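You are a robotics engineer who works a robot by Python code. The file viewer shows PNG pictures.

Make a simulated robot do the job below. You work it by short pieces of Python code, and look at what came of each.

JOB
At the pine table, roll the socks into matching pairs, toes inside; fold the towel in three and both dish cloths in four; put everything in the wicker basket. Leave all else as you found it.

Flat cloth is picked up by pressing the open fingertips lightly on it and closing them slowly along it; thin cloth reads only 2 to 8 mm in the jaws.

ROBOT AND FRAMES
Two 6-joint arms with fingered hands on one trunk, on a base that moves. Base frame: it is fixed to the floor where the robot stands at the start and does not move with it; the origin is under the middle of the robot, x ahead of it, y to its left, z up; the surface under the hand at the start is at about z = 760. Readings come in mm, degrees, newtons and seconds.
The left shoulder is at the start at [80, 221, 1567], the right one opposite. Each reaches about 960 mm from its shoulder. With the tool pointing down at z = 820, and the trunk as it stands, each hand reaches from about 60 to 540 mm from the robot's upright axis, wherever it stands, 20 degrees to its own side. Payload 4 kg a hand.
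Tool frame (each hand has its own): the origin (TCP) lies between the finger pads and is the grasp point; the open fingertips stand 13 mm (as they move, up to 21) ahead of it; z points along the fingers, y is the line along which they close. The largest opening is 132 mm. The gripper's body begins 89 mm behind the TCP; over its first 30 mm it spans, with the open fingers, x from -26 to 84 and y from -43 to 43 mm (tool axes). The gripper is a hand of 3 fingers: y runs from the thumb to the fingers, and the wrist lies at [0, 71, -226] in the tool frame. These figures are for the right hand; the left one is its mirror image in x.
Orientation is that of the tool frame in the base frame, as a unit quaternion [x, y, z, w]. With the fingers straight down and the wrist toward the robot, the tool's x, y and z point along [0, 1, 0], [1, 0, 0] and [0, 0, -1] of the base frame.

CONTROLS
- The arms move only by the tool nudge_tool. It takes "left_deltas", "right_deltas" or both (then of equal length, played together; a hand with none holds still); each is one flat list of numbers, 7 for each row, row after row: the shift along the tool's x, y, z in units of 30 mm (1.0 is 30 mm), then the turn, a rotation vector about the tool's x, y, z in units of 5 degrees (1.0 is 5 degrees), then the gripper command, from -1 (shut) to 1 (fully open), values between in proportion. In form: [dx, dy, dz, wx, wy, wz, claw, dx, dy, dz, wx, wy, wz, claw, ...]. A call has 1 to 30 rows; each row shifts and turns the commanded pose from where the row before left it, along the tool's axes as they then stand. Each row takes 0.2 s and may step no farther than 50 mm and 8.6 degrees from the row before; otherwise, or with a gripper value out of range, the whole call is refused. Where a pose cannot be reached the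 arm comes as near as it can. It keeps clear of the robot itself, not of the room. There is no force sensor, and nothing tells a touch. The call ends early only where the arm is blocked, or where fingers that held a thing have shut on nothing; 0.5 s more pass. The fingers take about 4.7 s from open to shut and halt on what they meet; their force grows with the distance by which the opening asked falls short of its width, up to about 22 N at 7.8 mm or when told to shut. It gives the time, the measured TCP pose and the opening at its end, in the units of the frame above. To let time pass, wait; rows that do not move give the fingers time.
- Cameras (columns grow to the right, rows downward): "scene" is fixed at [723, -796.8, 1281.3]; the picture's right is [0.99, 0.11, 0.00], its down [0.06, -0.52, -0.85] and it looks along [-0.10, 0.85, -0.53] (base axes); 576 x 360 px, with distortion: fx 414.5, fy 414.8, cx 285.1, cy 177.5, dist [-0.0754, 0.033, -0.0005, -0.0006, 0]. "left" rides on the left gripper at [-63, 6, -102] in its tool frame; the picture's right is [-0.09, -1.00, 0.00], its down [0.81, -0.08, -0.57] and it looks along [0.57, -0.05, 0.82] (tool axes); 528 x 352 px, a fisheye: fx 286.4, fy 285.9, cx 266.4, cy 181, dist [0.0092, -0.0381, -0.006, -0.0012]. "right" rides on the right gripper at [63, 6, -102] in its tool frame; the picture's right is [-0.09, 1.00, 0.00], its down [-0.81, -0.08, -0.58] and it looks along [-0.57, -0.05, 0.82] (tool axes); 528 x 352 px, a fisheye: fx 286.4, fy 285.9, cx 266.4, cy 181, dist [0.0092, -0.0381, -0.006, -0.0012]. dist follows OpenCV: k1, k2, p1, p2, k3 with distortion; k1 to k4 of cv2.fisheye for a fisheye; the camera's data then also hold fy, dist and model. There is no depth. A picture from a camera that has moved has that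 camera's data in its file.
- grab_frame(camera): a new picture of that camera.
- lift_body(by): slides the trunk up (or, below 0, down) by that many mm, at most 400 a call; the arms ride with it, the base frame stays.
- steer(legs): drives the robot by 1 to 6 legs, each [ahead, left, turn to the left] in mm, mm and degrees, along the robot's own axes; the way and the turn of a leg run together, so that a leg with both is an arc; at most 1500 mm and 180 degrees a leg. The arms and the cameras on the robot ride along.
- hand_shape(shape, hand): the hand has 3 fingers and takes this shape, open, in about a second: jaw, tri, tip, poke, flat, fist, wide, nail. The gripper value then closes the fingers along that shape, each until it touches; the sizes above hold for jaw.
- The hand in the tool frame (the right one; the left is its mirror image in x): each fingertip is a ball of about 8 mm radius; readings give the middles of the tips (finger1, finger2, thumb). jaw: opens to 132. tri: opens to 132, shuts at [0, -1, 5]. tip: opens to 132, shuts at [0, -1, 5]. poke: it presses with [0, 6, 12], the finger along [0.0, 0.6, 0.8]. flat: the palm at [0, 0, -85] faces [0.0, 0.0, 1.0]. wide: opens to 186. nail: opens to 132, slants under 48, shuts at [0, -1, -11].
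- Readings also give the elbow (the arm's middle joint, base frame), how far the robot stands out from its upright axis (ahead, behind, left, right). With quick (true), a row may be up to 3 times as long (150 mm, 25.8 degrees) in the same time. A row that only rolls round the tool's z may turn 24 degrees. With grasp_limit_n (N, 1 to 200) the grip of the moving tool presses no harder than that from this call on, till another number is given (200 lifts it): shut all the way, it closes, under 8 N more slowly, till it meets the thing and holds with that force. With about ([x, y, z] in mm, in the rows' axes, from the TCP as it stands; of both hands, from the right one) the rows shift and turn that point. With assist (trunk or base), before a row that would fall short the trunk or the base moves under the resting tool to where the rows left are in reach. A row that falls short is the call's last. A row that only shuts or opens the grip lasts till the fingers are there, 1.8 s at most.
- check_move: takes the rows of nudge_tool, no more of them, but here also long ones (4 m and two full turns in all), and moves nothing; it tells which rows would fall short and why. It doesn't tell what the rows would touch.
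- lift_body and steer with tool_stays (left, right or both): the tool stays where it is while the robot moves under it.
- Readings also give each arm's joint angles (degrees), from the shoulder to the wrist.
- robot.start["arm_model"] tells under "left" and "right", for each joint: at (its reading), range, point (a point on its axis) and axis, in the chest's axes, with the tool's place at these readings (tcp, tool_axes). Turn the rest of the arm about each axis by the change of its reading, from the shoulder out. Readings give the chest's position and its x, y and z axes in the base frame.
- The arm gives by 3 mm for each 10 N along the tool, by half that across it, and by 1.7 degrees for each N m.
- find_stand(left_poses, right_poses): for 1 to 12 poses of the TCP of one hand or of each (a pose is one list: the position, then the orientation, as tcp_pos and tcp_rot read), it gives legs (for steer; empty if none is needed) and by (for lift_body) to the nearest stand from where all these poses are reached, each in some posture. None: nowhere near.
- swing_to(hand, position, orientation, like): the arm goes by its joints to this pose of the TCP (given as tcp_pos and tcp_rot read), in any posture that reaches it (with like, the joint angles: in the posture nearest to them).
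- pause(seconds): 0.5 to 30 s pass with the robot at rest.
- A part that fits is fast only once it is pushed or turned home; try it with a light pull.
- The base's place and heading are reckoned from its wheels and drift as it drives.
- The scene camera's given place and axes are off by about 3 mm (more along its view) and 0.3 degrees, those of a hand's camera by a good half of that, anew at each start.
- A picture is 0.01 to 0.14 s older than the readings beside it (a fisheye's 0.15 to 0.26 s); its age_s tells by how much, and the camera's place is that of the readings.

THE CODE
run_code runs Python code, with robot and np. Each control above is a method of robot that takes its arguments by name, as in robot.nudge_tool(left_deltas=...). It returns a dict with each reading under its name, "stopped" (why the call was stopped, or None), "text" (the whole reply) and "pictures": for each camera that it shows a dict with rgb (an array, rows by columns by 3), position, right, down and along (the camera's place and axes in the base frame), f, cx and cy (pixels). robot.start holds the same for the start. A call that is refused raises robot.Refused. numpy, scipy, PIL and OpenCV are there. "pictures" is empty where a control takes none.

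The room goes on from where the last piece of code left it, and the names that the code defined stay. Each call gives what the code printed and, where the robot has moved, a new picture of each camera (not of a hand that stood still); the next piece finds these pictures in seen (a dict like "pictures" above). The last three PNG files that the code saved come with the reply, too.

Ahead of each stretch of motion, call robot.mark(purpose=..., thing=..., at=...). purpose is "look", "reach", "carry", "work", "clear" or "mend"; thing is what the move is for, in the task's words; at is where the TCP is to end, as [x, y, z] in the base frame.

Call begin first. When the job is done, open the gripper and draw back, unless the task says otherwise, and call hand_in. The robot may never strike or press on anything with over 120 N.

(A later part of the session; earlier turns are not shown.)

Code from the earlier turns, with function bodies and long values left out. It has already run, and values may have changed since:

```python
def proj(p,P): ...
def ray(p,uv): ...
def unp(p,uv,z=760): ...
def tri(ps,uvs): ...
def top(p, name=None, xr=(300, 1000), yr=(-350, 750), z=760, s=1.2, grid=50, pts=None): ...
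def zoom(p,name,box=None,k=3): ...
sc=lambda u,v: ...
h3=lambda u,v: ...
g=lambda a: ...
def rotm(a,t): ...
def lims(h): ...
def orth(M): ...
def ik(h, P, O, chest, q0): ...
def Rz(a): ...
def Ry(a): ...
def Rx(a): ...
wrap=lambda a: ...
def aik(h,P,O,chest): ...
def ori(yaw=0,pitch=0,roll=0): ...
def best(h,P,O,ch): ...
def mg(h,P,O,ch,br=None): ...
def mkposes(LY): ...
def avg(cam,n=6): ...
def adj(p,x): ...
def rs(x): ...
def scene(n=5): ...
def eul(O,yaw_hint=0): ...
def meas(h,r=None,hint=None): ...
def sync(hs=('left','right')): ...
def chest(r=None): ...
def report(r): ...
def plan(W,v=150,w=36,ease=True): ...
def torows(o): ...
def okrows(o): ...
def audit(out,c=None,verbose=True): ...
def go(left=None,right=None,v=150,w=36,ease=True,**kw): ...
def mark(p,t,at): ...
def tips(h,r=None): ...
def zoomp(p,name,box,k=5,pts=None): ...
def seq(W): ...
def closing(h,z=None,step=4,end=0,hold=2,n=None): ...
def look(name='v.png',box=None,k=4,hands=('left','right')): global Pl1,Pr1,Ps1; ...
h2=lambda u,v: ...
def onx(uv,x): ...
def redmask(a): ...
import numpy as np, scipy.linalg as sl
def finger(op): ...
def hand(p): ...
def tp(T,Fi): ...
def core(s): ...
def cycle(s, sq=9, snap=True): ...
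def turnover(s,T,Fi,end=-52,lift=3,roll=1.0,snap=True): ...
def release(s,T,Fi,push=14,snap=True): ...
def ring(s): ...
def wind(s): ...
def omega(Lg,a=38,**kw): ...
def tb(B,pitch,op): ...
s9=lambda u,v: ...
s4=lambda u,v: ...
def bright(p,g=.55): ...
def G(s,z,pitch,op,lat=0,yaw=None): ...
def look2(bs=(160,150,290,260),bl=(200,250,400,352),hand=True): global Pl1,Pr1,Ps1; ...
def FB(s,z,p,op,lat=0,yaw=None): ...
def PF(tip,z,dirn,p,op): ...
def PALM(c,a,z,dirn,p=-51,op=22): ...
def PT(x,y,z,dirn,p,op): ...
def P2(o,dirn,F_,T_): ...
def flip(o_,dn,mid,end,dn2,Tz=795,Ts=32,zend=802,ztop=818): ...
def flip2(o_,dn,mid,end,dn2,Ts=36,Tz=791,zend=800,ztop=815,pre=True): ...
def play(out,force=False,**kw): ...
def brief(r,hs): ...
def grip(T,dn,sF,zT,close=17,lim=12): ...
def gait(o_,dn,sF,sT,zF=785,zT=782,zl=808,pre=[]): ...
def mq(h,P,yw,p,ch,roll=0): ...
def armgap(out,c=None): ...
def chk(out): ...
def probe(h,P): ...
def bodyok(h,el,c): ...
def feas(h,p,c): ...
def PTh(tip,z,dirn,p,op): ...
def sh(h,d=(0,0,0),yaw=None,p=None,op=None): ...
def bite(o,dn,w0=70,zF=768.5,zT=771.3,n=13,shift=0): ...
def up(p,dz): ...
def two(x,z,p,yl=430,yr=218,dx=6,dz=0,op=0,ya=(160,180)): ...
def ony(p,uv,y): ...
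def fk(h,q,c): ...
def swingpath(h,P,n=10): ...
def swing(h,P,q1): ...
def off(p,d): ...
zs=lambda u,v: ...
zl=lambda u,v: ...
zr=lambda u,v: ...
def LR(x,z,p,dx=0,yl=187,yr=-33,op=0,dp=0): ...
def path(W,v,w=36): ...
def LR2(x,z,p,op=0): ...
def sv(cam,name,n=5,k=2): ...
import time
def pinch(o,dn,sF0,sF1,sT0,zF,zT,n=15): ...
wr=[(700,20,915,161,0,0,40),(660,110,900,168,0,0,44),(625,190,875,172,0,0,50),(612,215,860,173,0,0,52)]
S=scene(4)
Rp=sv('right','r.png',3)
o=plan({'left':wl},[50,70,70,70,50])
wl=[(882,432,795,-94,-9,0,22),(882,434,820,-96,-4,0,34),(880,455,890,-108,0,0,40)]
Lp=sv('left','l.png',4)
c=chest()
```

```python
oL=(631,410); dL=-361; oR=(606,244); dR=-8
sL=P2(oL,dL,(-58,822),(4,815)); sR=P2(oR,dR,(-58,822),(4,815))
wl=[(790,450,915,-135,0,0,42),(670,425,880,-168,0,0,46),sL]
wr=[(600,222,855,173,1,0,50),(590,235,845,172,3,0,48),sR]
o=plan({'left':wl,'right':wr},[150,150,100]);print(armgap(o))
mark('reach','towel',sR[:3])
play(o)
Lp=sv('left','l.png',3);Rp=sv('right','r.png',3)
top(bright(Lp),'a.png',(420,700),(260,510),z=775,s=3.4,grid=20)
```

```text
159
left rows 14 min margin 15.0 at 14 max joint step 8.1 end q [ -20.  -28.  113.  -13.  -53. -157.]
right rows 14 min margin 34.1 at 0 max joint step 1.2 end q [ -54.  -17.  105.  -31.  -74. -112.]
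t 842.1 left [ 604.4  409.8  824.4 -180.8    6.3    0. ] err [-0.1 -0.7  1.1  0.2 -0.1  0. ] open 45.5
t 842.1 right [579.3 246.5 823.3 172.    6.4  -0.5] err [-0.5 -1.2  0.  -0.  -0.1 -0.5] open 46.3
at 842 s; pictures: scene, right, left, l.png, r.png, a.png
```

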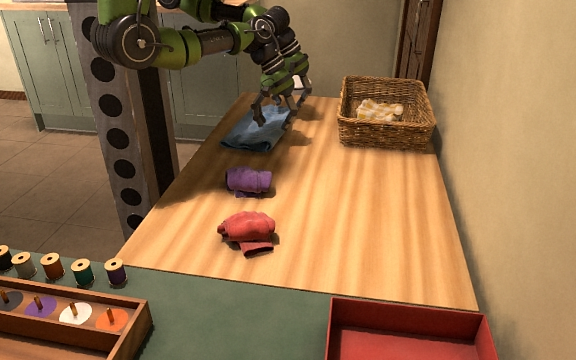

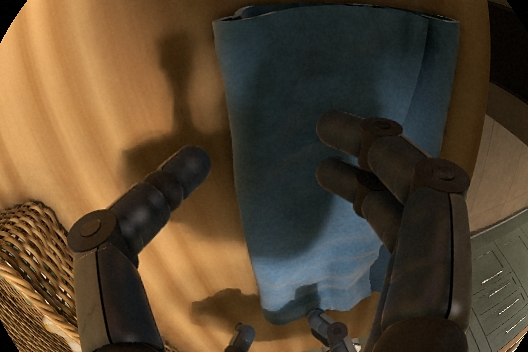

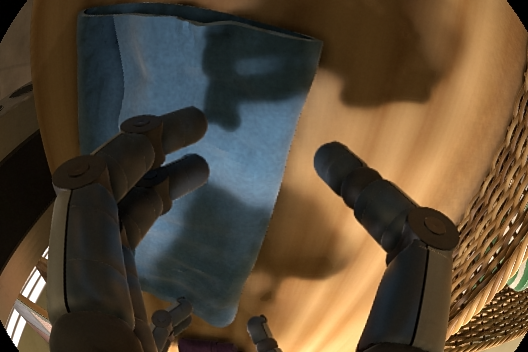

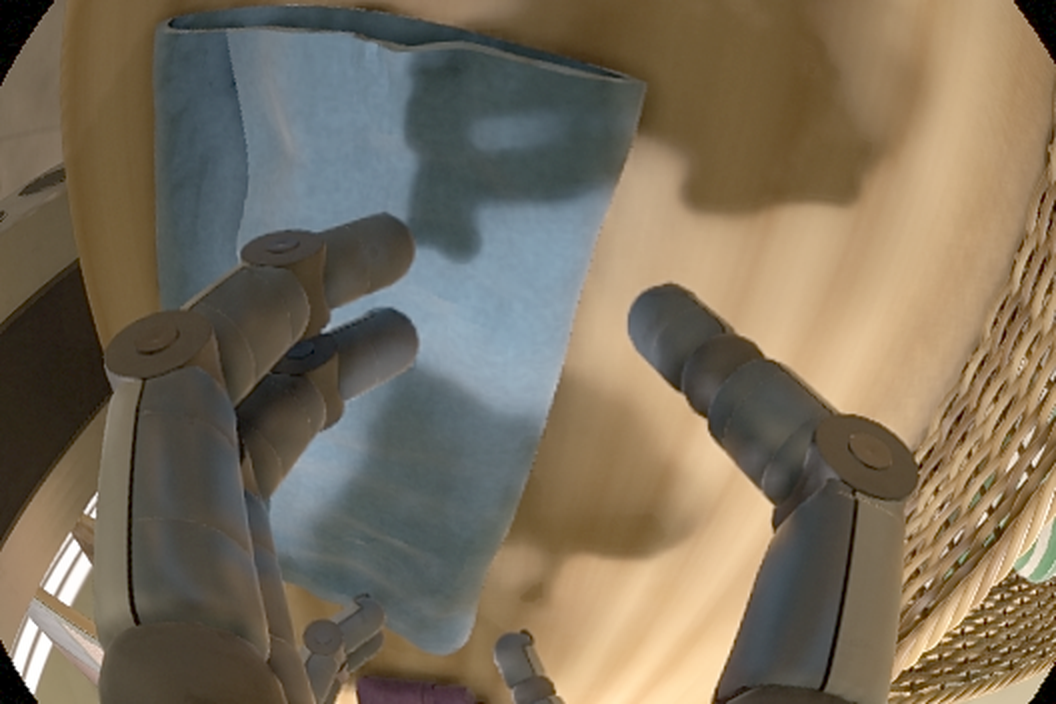

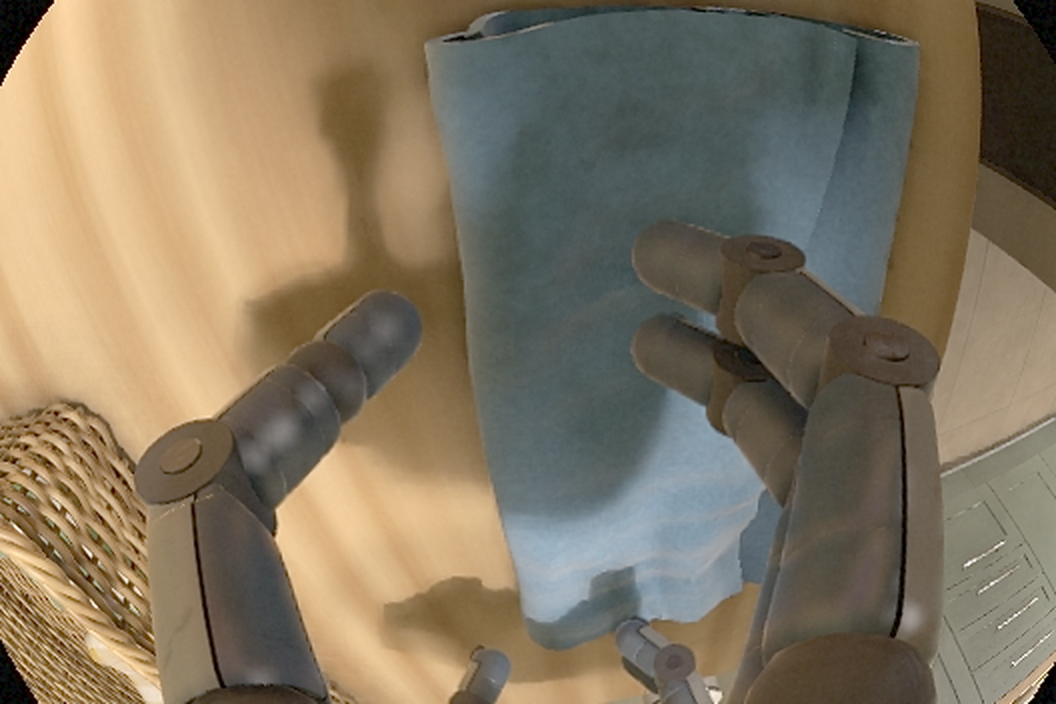

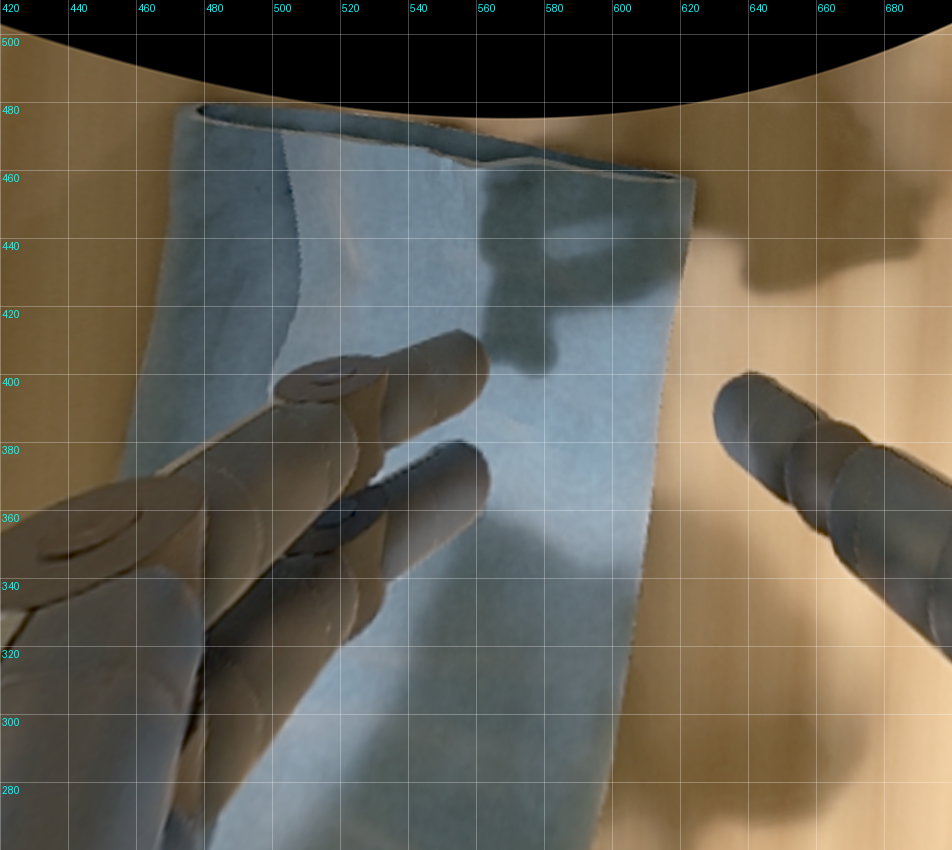

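```python
oL=(628,409); oR=(605,243)
def pinch2(o,dn,sF0,sF1,sT0,zF,zT,n=10,pend=4):
    out=[]
    for t in np.linspace(0,1,n+1):
        sF=sF0+(sF1-sF0)*t; sT=sT0+(sF1+16-sT0)*t; w=sT-sF
        p=np.degrees(np.arctan2(zF-zT,max(w,40)))
        dz=w*np.tan(np.radians(p)); zm=(zT+zF)/2
        q=list(P2(o,dn,(sF,zm+dz/2),(sT,zm-dz/2)))
        if t==1:q[6]=0
        out.append(tuple(q))
    return out
BL=pinch2(oL,dL,-54,-33,0,776.3,769.0); BR=pinch2(oR,dR,-54,-33,0,779.8,769.0)
print(np.round(BL[0],1),np.round(BL[-1],1),np.round(BR[0],1),np.round(BR[-1],1))
o=plan({'left':[up(BL[0],10),BL[0]],'right':[up(BR[0],10),BR[0]]},[70,25]);print(armgap(o))
play(o);print(tips('left'),tips('right'))
mark('carry','towel',(935,335,810))
play(seq({'left':BL[1:]+[BL[-1]]*2,'right':BR[1:]+[BR[-1]]*2}))
Lp=sv('left','l0.png',3)
go(left=[off(BL[-1],(-12,2,45))],right=[off(BR[-1],(-12,2,43))],v=60)
Lp=sv('left','l.png',3);Rp=sv('right','r.png',3)
```

```text
[ 601.6  409.5  777.4 -181.     7.7    0.    38.5] [ 603.9  409.4  777.4 -181.    10.3    0.     0. ] [579.2 246.6 779.1 172.   11.3   0.   39.1] [581.5 246.3 779.  172.   15.1   0.    0. ]
159
left rows 6 min margin 14.9 at 0 max joint step 2.8 end q [ -20.  -26.  104.  -13.  -48. -155.]
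right rows 6 min margin 41.3 at 0 max joint step 2.8 end q [ -50.  -14.   96.  -26.  -68. -114.]
t 843.8 left [ 601.5  408.8  779.9 -180.9    7.6    0.1] err [-0.1 -0.7  2.5  0.1 -0.1  0.1] open 37.2
t 843.8 right [579.9 245.3 780.1 171.9  11.2  -0.2] err [ 0.7 -1.3  1.  -0.1 -0.1 -0.2] open 38.5
[[574.5 420.1 778.6]
 [573.9 396.8 777.3]
 [628.4 408.4 772.1]] [[549.8 237.7 781. ]
 [553.9 261.8 780.6]
 [606.  241.5 771.1]]
left rows 12 min margin 13.9 at 10 max joint step 0.9 end q [ -19.  -24.  103.  -11.  -51. -158.]
right rows 12 min margin 46.0 at 4 max joint step 1.3 end q [ -47.  -13.   95.  -22.  -69. -118.]
t 847.1 left [ 603.3  407.7  779.9 -180.9   10.3   -0. ] err [-0.6 -1.7  2.5  0.1 -0.  -0. ] open 14.6
t 847.1 right [580.6 245.2 779.8 171.9  15.1  -0.2] err [-0.9 -1.1  0.8 -0.1 -0.  -0.2] open 14.8
left rows 5 min margin 12.9 at 5 max joint step 2.5 end q [ -19.  -27.  113.  -10.  -57. -159.]
right rows 5 min margin 38.9 at 5 max joint step 2.3 end q [ -49.  -15.  104.  -22.  -76. -119.]
t 848.5 left [ 591.3  409.9  823.4 -180.8   10.1   -0. ] err [-0.6 -1.5  1.   0.2 -0.2 -0. ] open 14.0
t 848.5 right [569.7 246.6 821.9 171.8  14.9  -0.1] err [ 0.2 -1.7 -0.1 -0.2 -0.2 -0.1] open 14.3
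at 848 s; pictures: scene, right, left, l0.png, l.png, r.png
```

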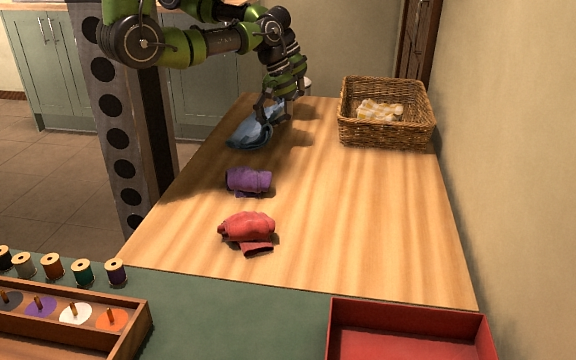

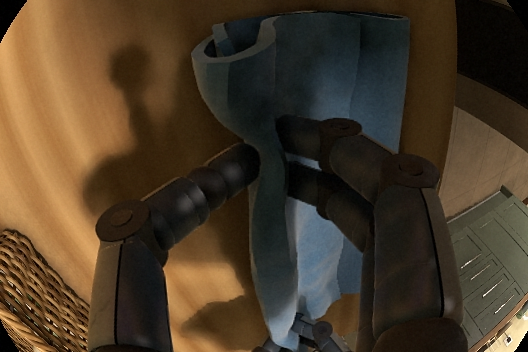

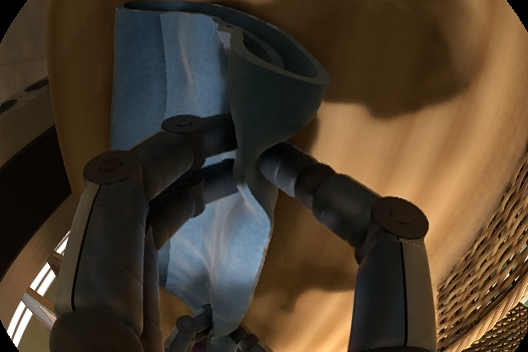

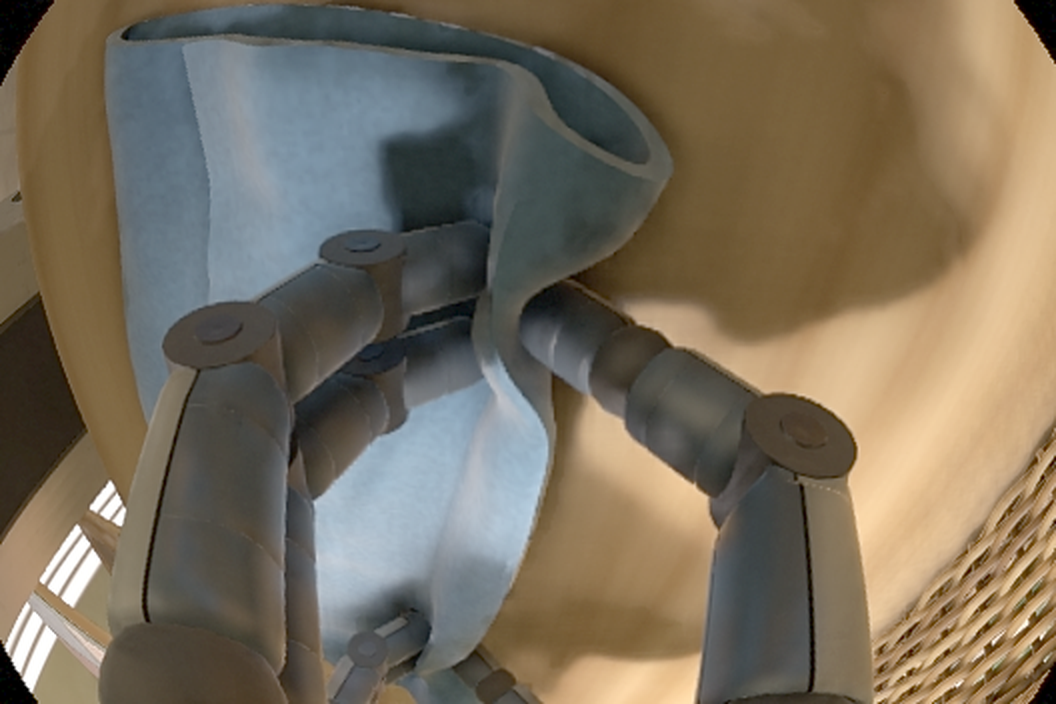

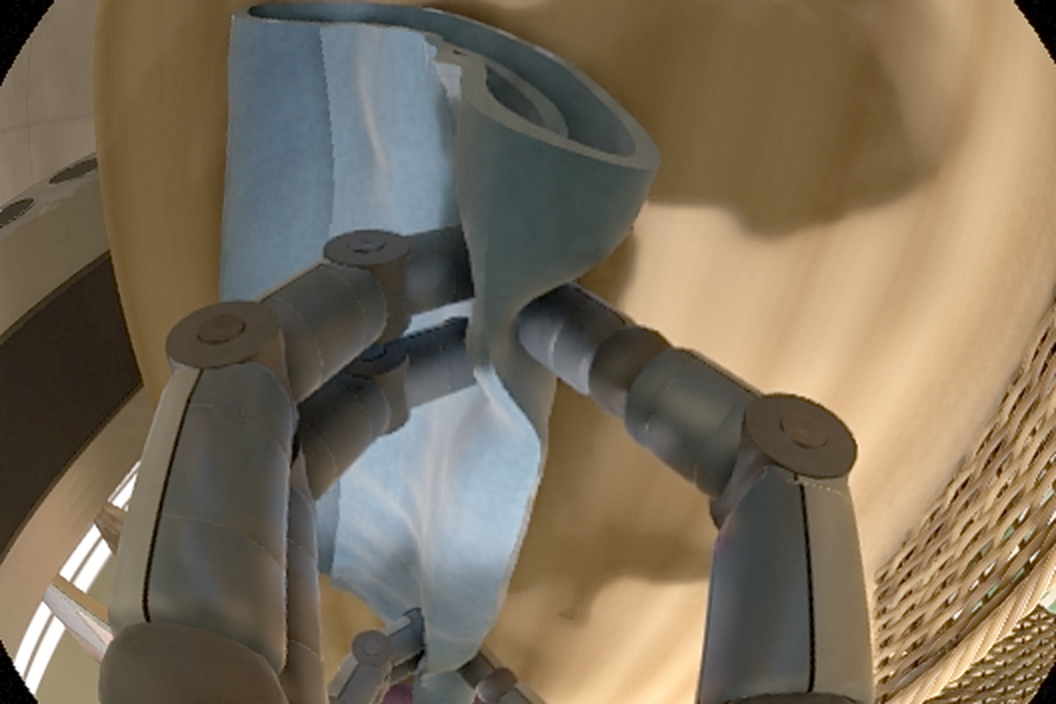

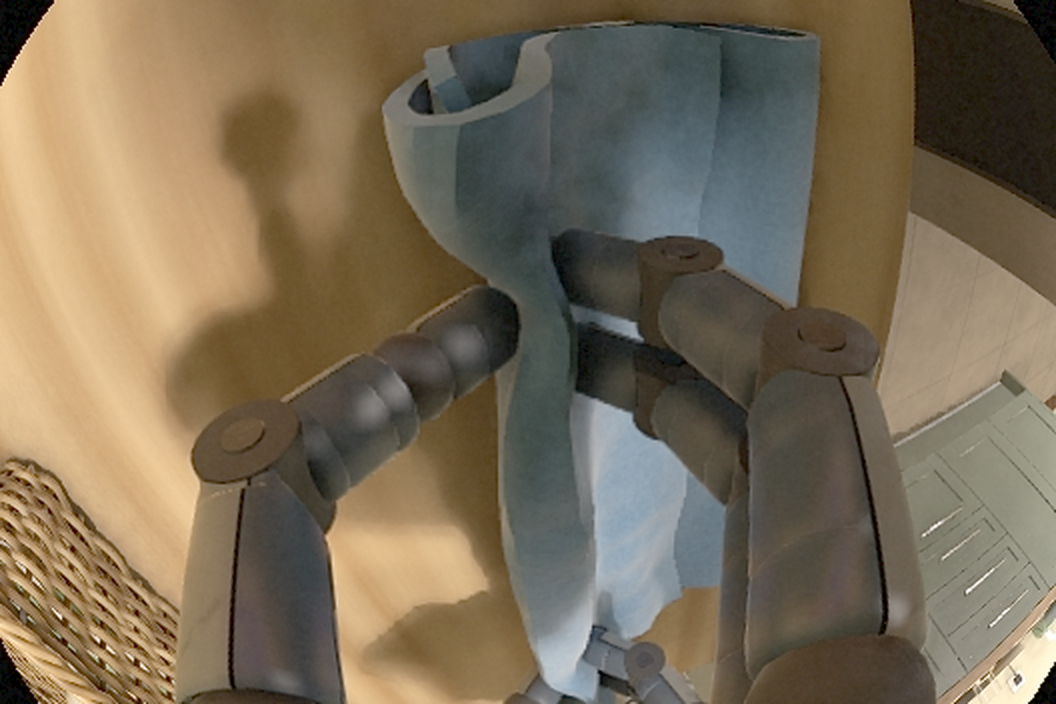

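```python
wl=[(590,422,905,-176,6,0,0),(655,455,1005,-167,2,0,0),(750,488,1032,-163,0,0,0),(815,502,1030,-162,0,0,0)]
wr=[(570,257,905,173,8,0,0),(640,289,1005,175,2,0,0),(738,322,1032,176,0,0,0),(805,335,1030,177,0,0,0)]
o=plan({'left':wl,'right':wr},[90,110,110,80]);print(armgap(o))
play(o);time.sleep(2)
Lp=sv('left','l.png',3);Rp=sv('right','r.png',3);S=scene(4);zoomp(bright(S),'a.png',(310,10,450,150),7)
```

```text
141
left rows 21 min margin 6.6 at 21 max joint step 3.5 end q [  -0.    4.  119.  -11.  -84. -165.]
right rows 21 min margin 19.2 at 11 max joint step 3.3 end q [ -40.   17.  101.  -26.  -87. -142.]
t 853.1 left [ 815.2  500.8 1030.8 -162.2   -0.     0. ] err [ 0.2 -1.2  0.8 -0.2 -0.   0. ] open 14.0
t 853.1 right [ 805.8  333.7 1030.5  176.9   -0.2   -0. ] err [ 0.8 -1.3  0.5 -0.1 -0.2 -0. ] open 14.0
at 855 s; pictures: scene, right, left, l.png, r.png, a.png
```

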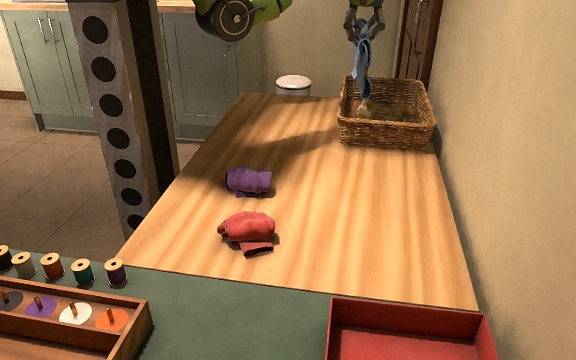

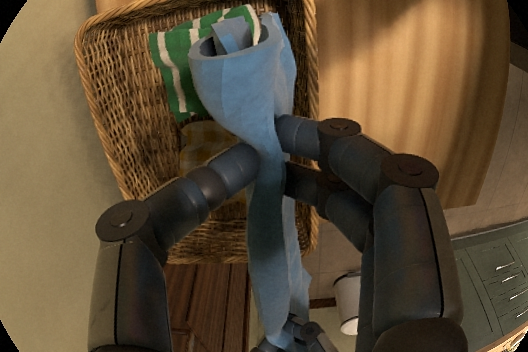

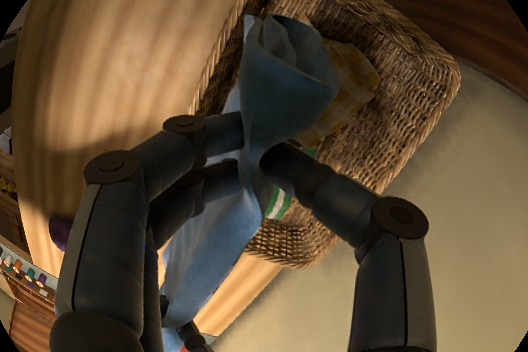

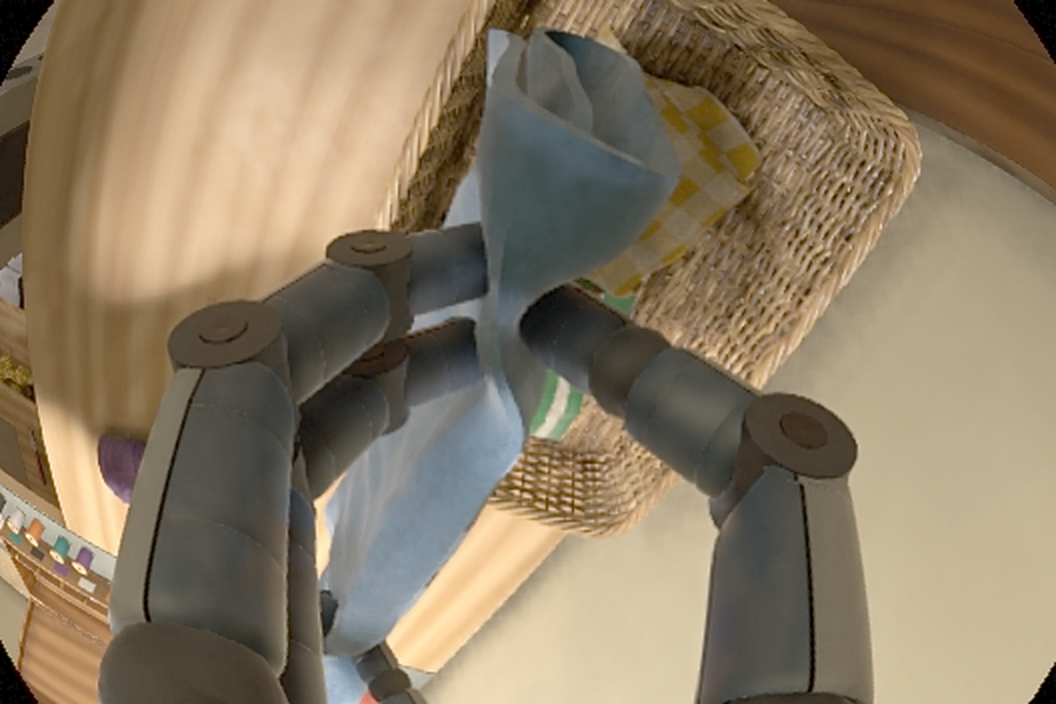

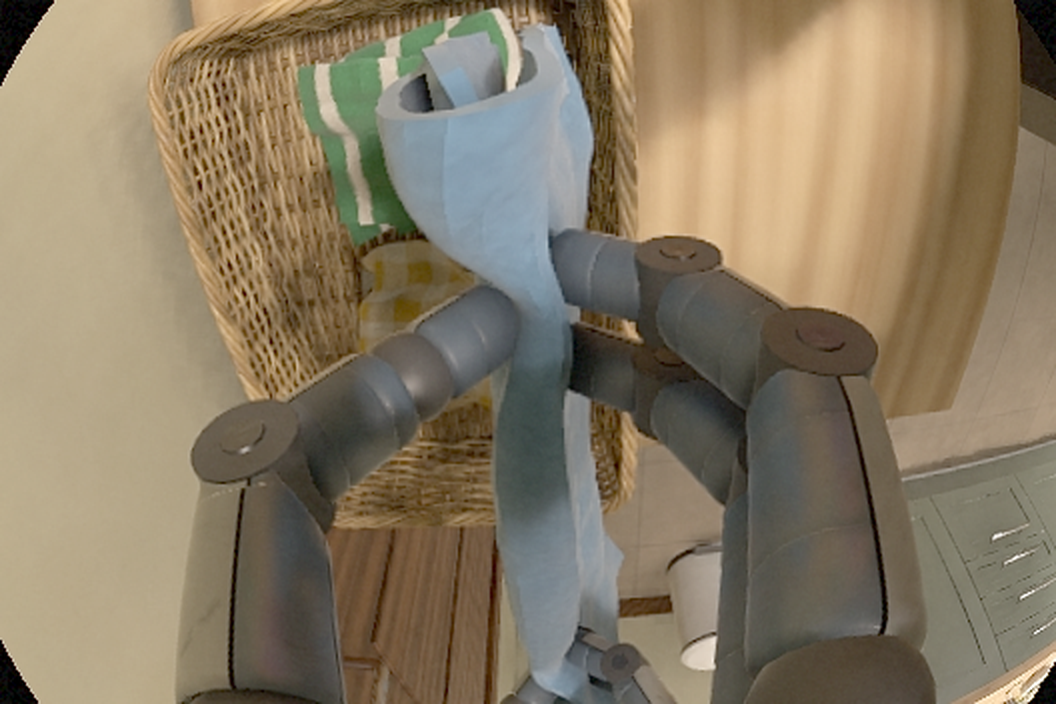

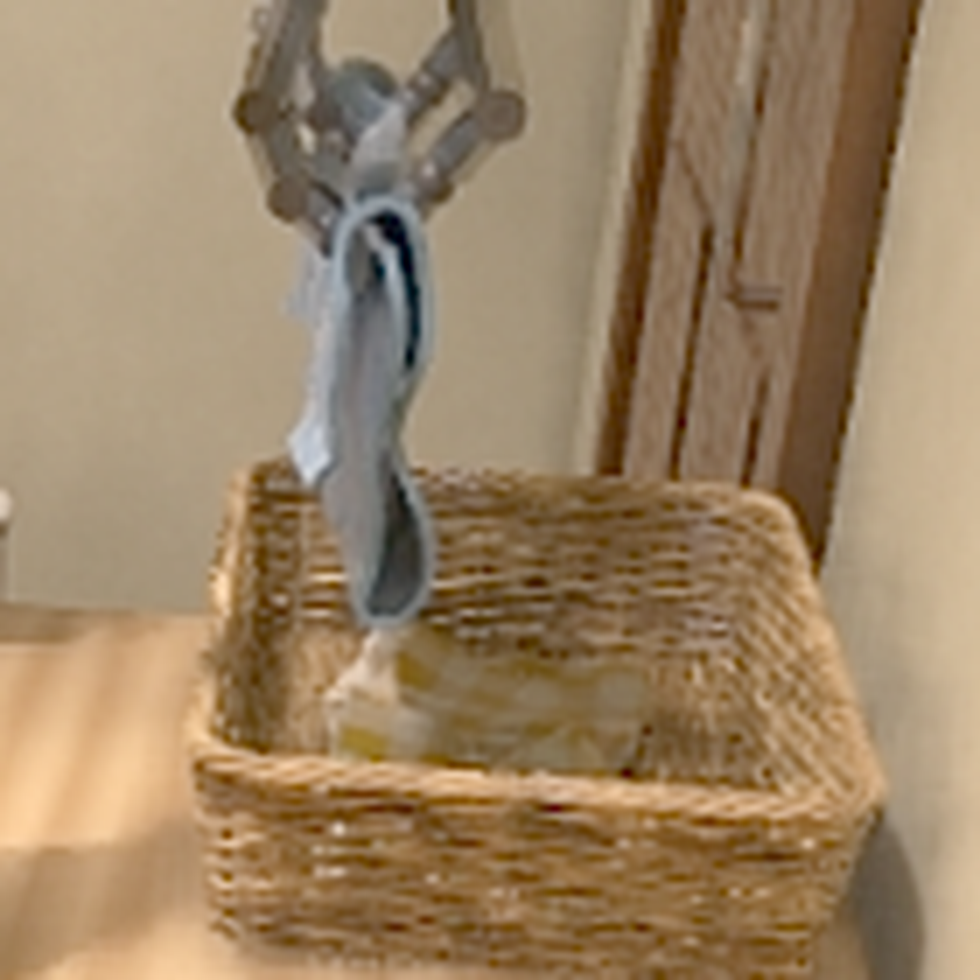

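```python
print(ony(S,(366,99.3),280))
pts=[(797,985,0),(797,948,2),(848,908,5),(903,855,5),(940,822,3)]
wl=[(x+10,501,z,-163,p,0,0) for x,z,p in pts]; wr=[(x,334,z,177,p,0,0) for x,z,p in pts]
o=plan({'left':wl,'right':wr},[90,70,70,70,60]);print(armgap(o));audit(o)
```

```text
[828.1 280.  882.4]
142
left rows 21 min margin 6.7 at 0 max joint step 3.9 end q [   0.   24.   57.  -14.  -45. -157.]
right rows 21 min margin 7.0 at 21 max joint step 8.6 end q [ -30.   45.   19.  -34.  -37. -123.]
at 855 s; pictures: none, as the robot has not moved
```

```python
pts=[(792,985,0),(791,939,2),(842,905,5),(897,852,4),(935,820,1)]
wl=[(x+10,501,z,-163,p,0,0) for x,z,p in pts]; wr=[(x,334,z,177,p,0,0) for x,z,p in pts]
o=plan({'left':wl,'right':wr},[90,70,70,70,60])
mark('carry','towel',wr[-1][:3])
play(o)
Lp=sv('left','l.png',3);Rp=sv('right','r.png',3);S=scene(4);zoomp(bright(S),'a.png',(320,50,450,160),7)
```

```text
left rows 21 min margin 6.7 at 0 max joint step 4.1 end q [  -0.   21.   59.  -15.  -44. -156.]
right rows 21 min margin 16.7 at 21 max joint step 6.6 end q [ -31.   39.   29.  -34.  -40. -124.]
t 859.4 left [ 945.   500.3  819.6 -163.3    1.     0.2] err [ 0.  -0.7 -0.4 -0.3  0.   0.2] open 13.8
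t 859.4 right [936.2 333.7 820.9 176.8   1.1  -0.3] err [ 1.2 -0.3  0.9 -0.2  0.1 -0.3] open 14.0
at 859 s; pictures: scene, right, left, l.png, r.png, a.png
```

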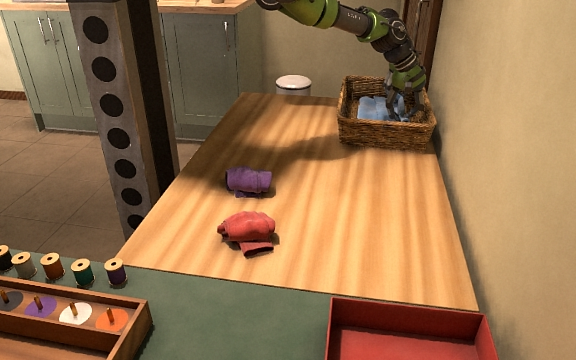

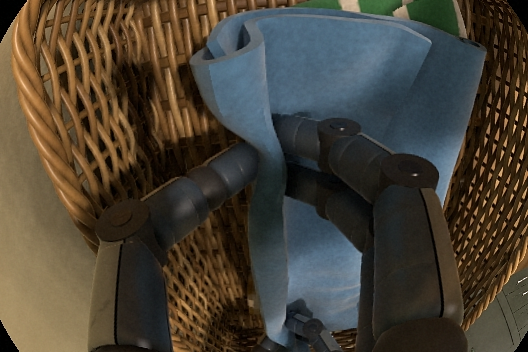

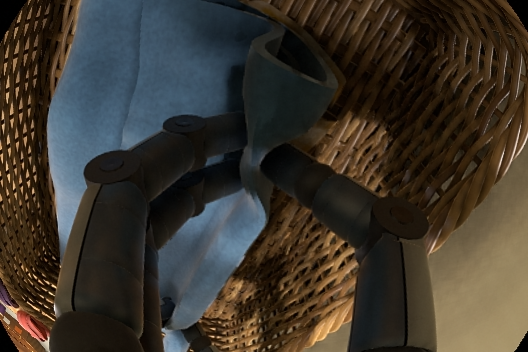

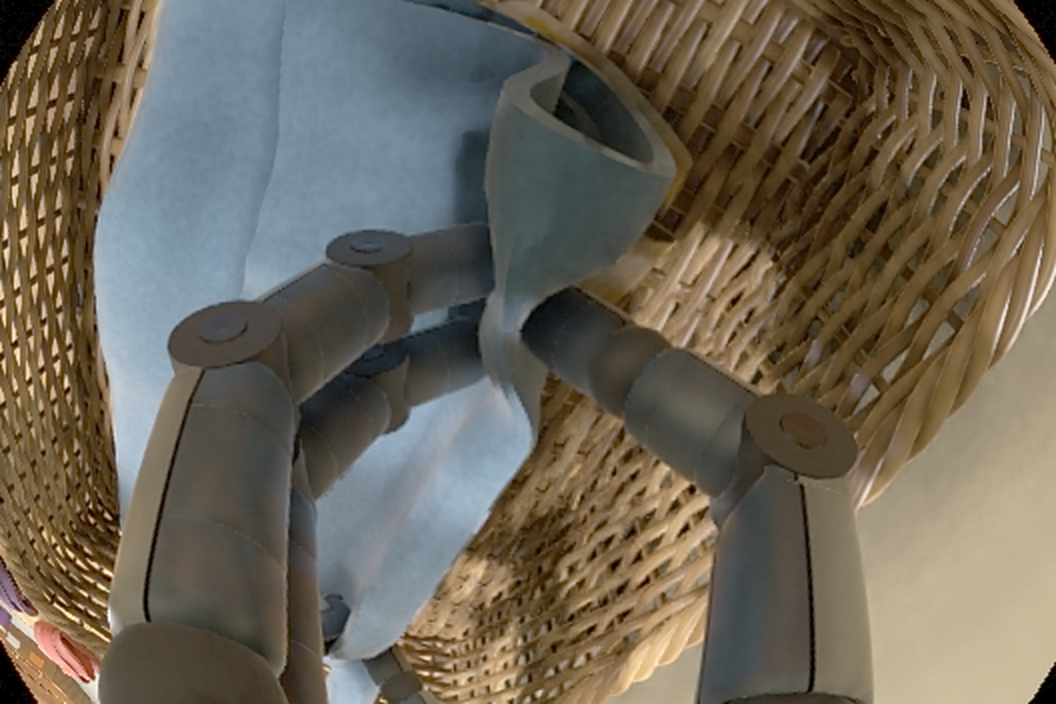

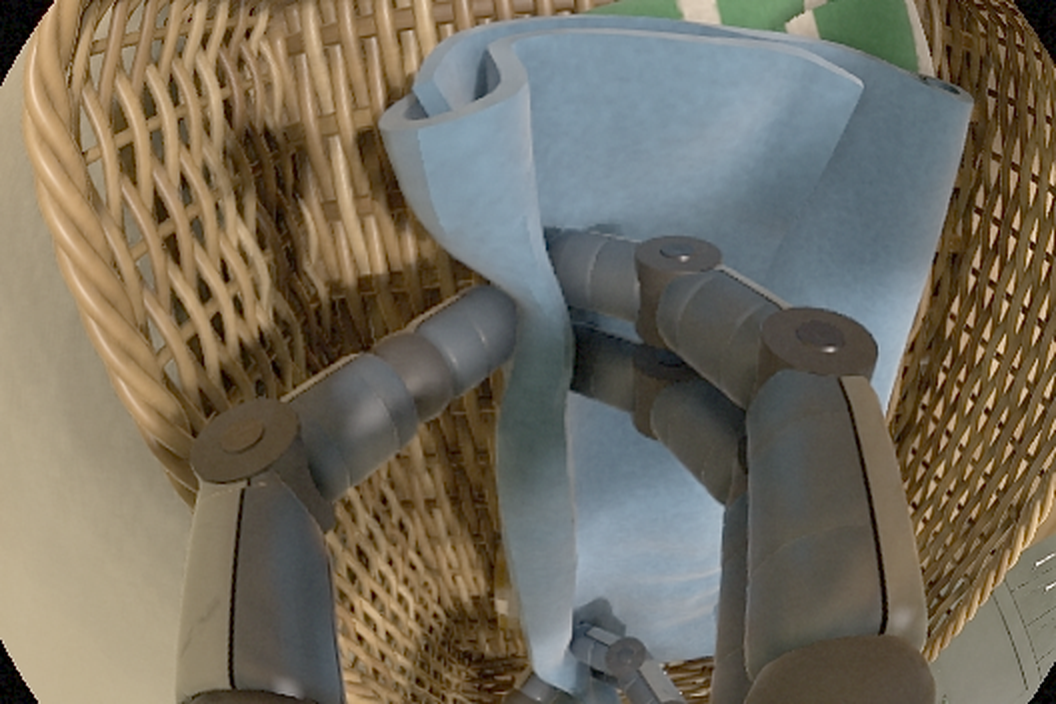

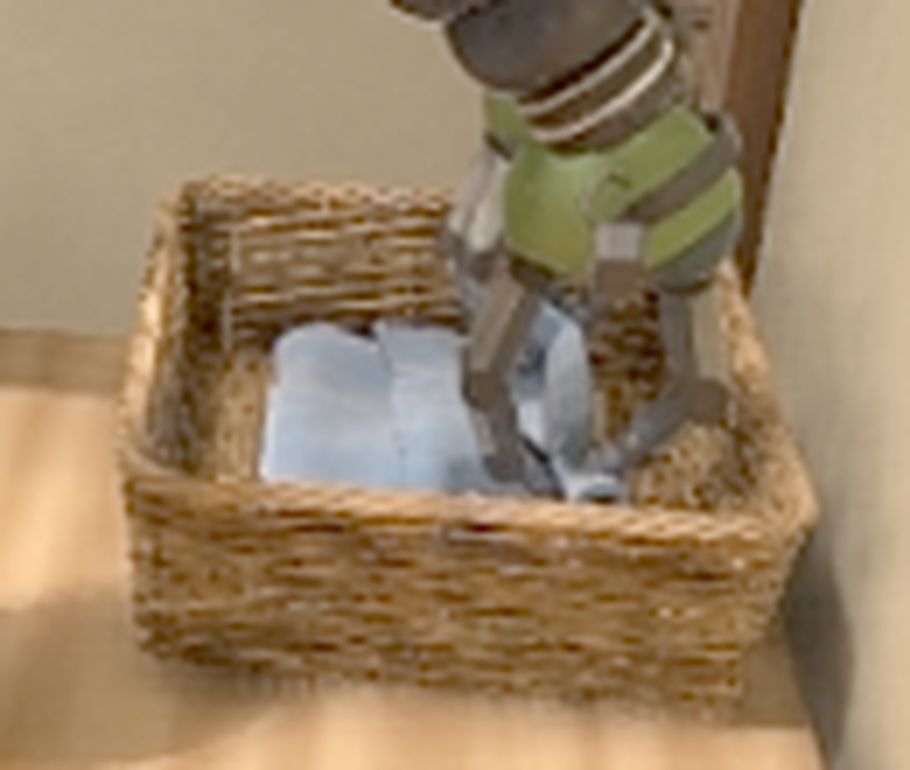

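```python
pts=[(938,810,-2,0),(939,812,-3,30),(935,840,-2,40),(900,905,0,44)]
wl=[(x+10,501,z,-163,p,0,op) for x,z,p,op in pts]; wr=[(x,334,z,177,p,0,op) for x,z,p,op in pts]
o=plan({'left':wl,'right':wr},[40,30,60,110])
mark('clear','towel',wr[-1][:3])
play(o)
Lp=sv('left','l.png',3);Rp=sv('right','r.png',3);S=scene(4);zoomp(bright(S),'a.png',(320,50,450,160),7)
```

```text
left rows 14 min margin 11.0 at 14 max joint step 6.3 end q [  -0.   13.   86.  -12.  -60. -161.]
right rows 14 min margin 14.8 at 2 max joint step 7.6 end q [ -33.   25.   68.  -26.  -62. -137.]
t 863.5 left [ 908.9  500.4  906.3 -163.2   -0.2    0. ] err [-1.1 -0.6  1.3 -0.2 -0.2  0. ] open 41.3
t 863.5 right [900.6 332.3 906.4 177.   -0.1  -0.2] err [ 0.6 -1.7  1.4 -0.  -0.1 -0.2] open 41.6
at 863 s; pictures: scene, right, left, l.png, r.png, a.png
```

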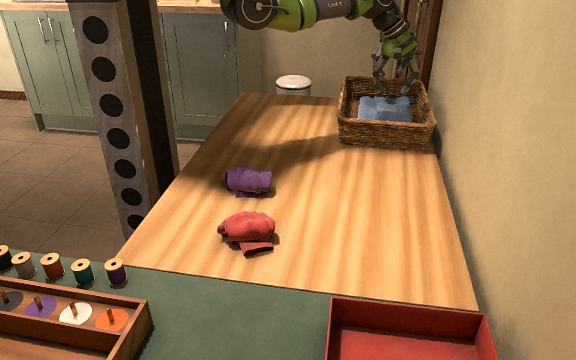

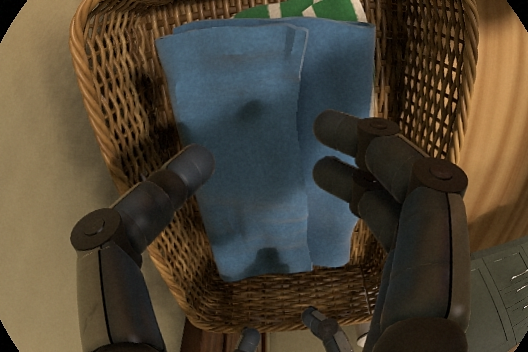

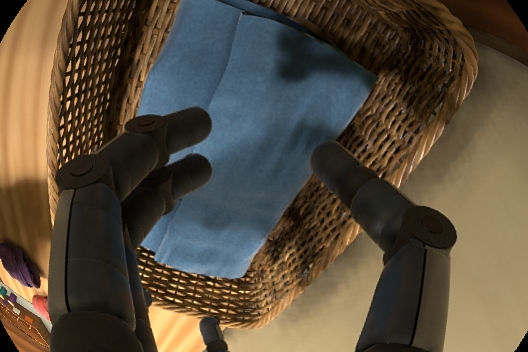

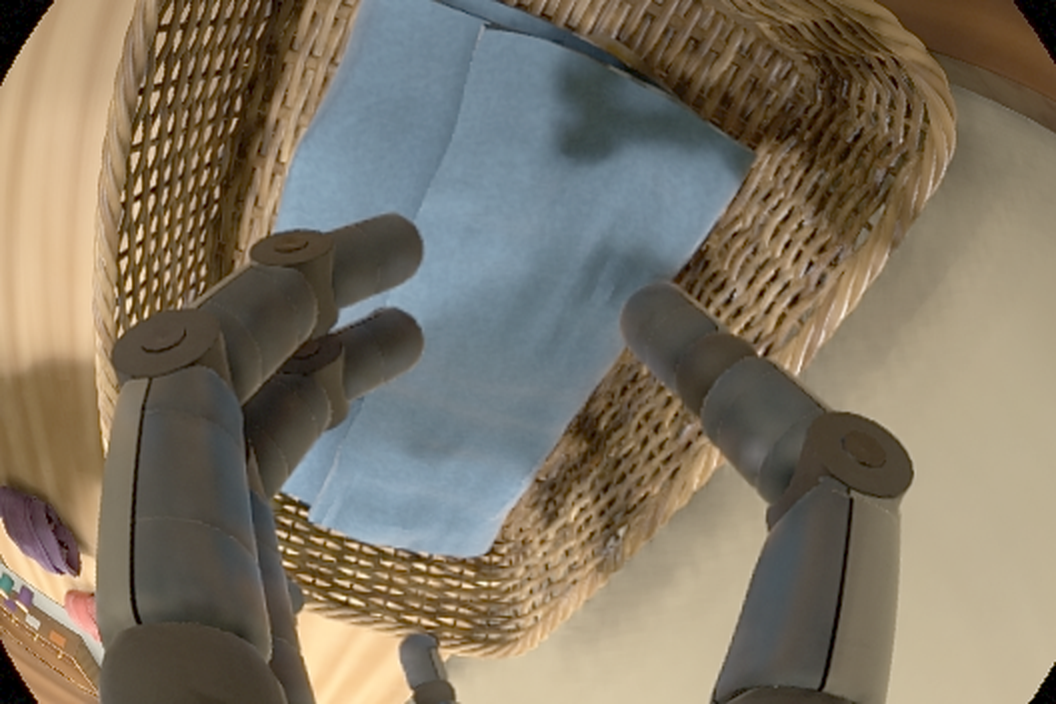

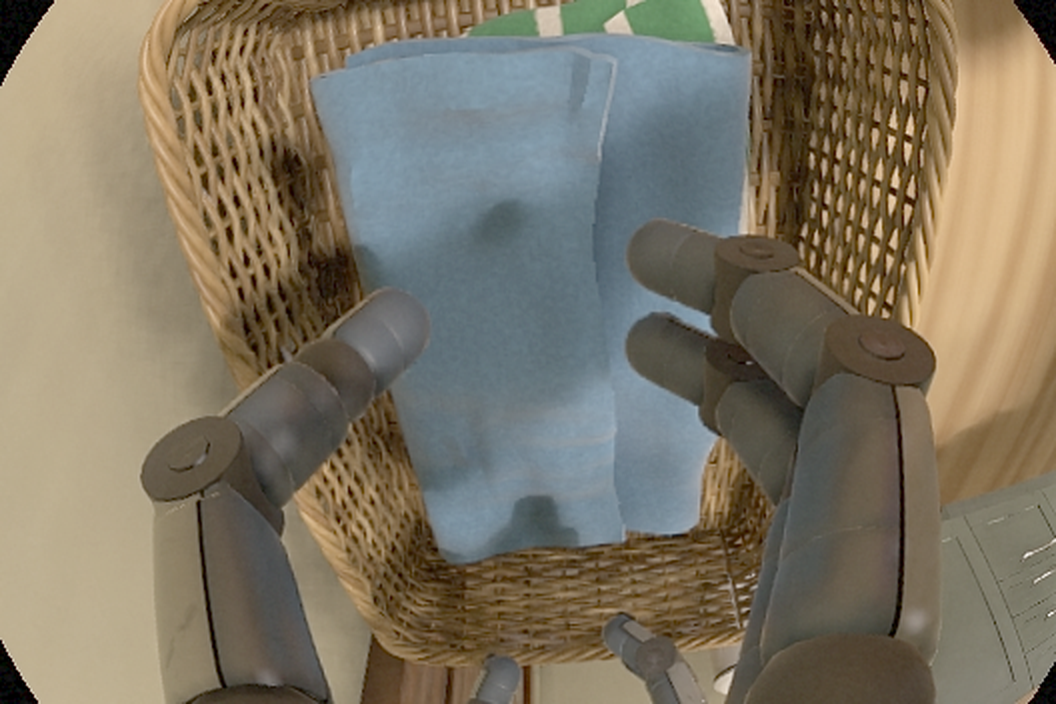

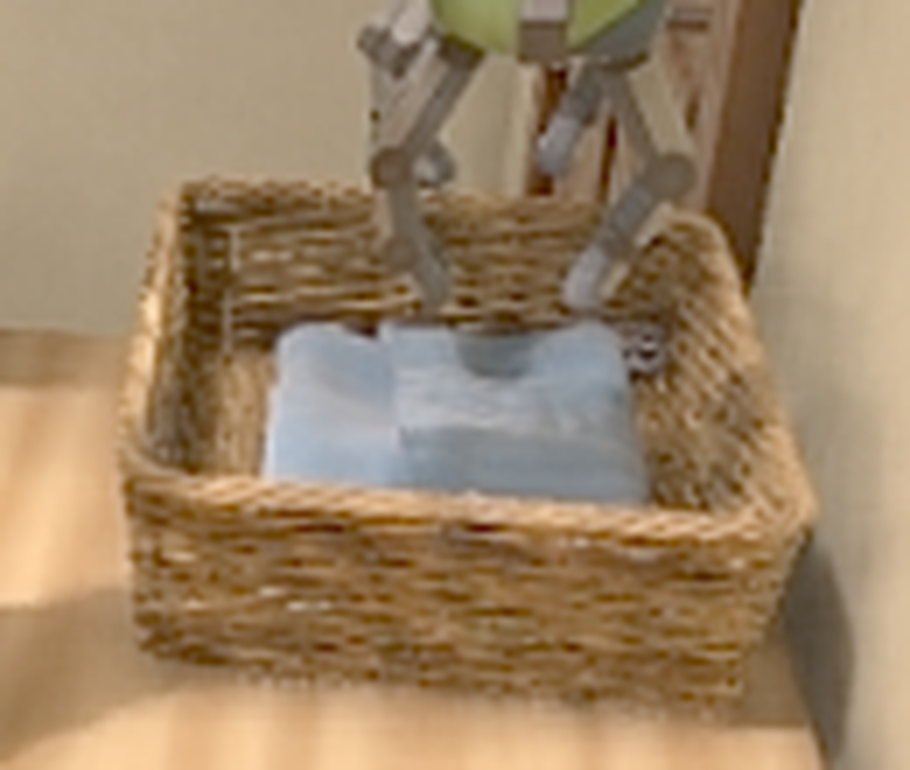

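```python
print('flap corner -y',tri([Rp,Lp],[(307,29),(155,259)]))
print('far corner -y',tri([Rp,Lp],[(156,40),(245,276)]))
print('flap corner +y',tri([Rp,Lp],[(311,270),(242,14)]))
print('far corner +y',tri([Rp,Lp],[(224,280),(377,76)]))
top(bright(Rp),'a.png',(760,1020),(240,620),z=800,s=2.5,grid=20)
top(bright(Lp),'b.png',(760,1020),(240,620),z=800,s=2.5,grid=20)
```

```text
flap corner -y (array([864.2, 289. , 816.9]), [array([ 4.6, -0.4]), array([2.6, 0.6])])
far corner -y (array([972.8, 278.1, 798.1]), [array([ 2.2, -0.7]), array([1.2, 0.7])])
flap corner +y (array([875.6, 547.6, 805.1]), [array([ 2.8, -0.2]), array([4.6, 1.6])])
far corner +y (array([981.3, 546.6, 808.4]), [array([ 1.9, -0.8]), array([2.9, 1.7])])
at 863 s; pictures: a.png, b.png
```

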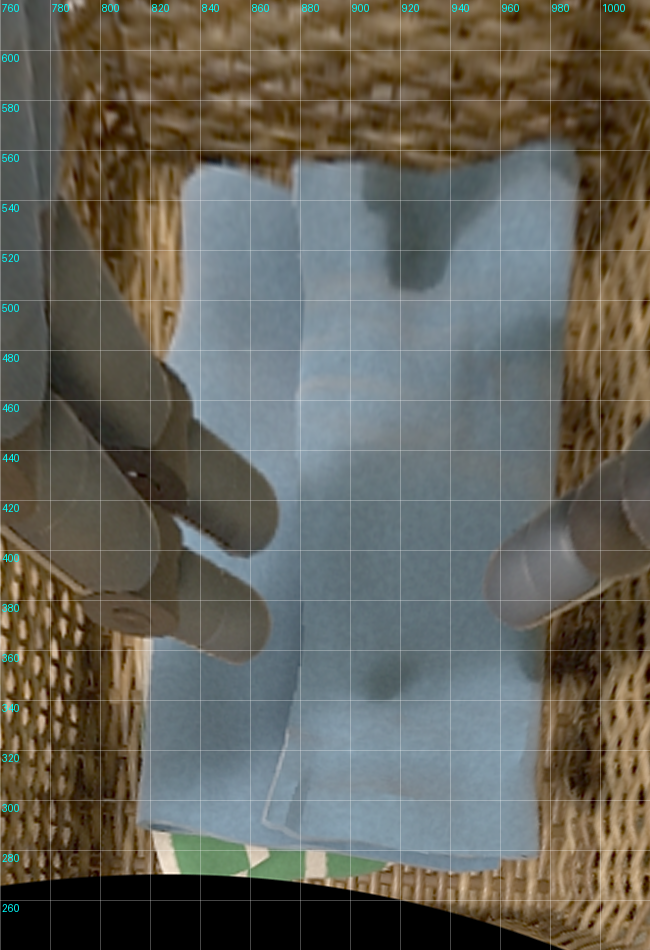

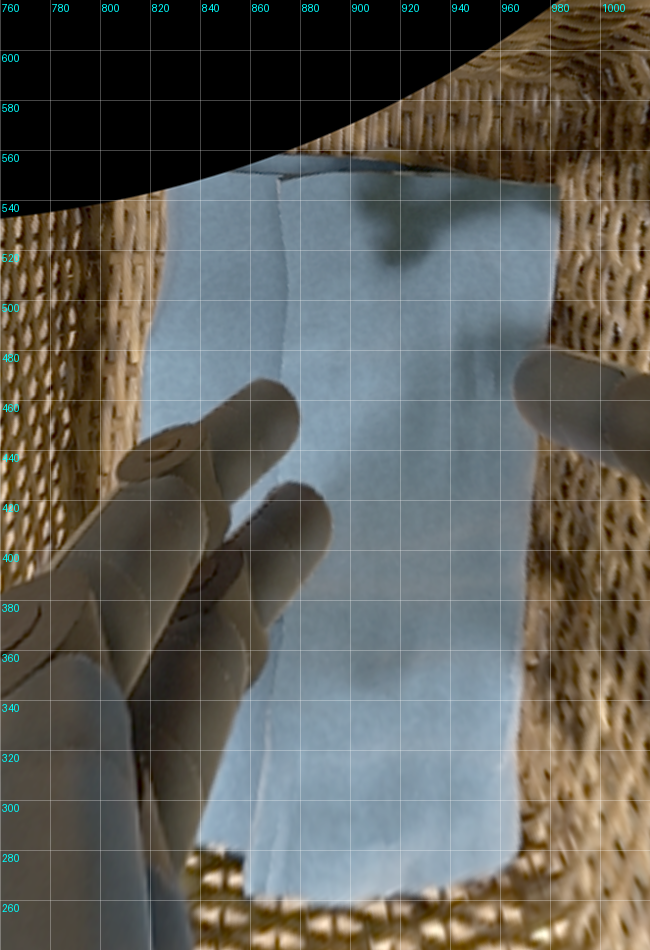

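```python
oL=(834,495); dL=-348; oR=(831,340); dR=-3
aL=P2(oL,dL,(0,791),(68,795)); aR=P2(oR,dR,(0,791),(68,795))
o=plan({'left':[up(aL,40),up(aL,12),aL],'right':[up(aR,40),up(aR,12),aR]},[100,60,25]);print(armgap(o))
mark('work','towel',aR[:3])
play(o);print(tips('left'),tips('right'))
Lp=sv('left','l.png',3);Rp=sv('right','r.png',3)
```

```text
142
left rows 10 min margin 7.0 at 4 max joint step 3.8 end q [   0.    5.   76.  -12.  -40. -163.]
right rows 10 min margin 35.3 at 0 max joint step 3.3 end q [ -37.   23.   52.  -38.  -46. -119.]
t 866.0 left [ 865.6  500.7  799.4 -167.9   -3.3    0. ] err [-1.4 -1.3  1.6  0.1  0.1  0. ] open 50.7
t 866.0 right [864.5 336.8 798.9 176.8  -3.4  -0.3] err [-0.2 -1.4  1.1 -0.2 -0.  -0.3] open 50.7
[[830.3 505.4 791.4]
 [834.5 481.7 791.7]
 [900.1 508.1 798.5]] [[831.8 326.7 791.8]
 [831.  349.8 791.1]
 [899.3 334.5 797.4]]
at 866 s; pictures: scene, right, left, l.png, r.png
```

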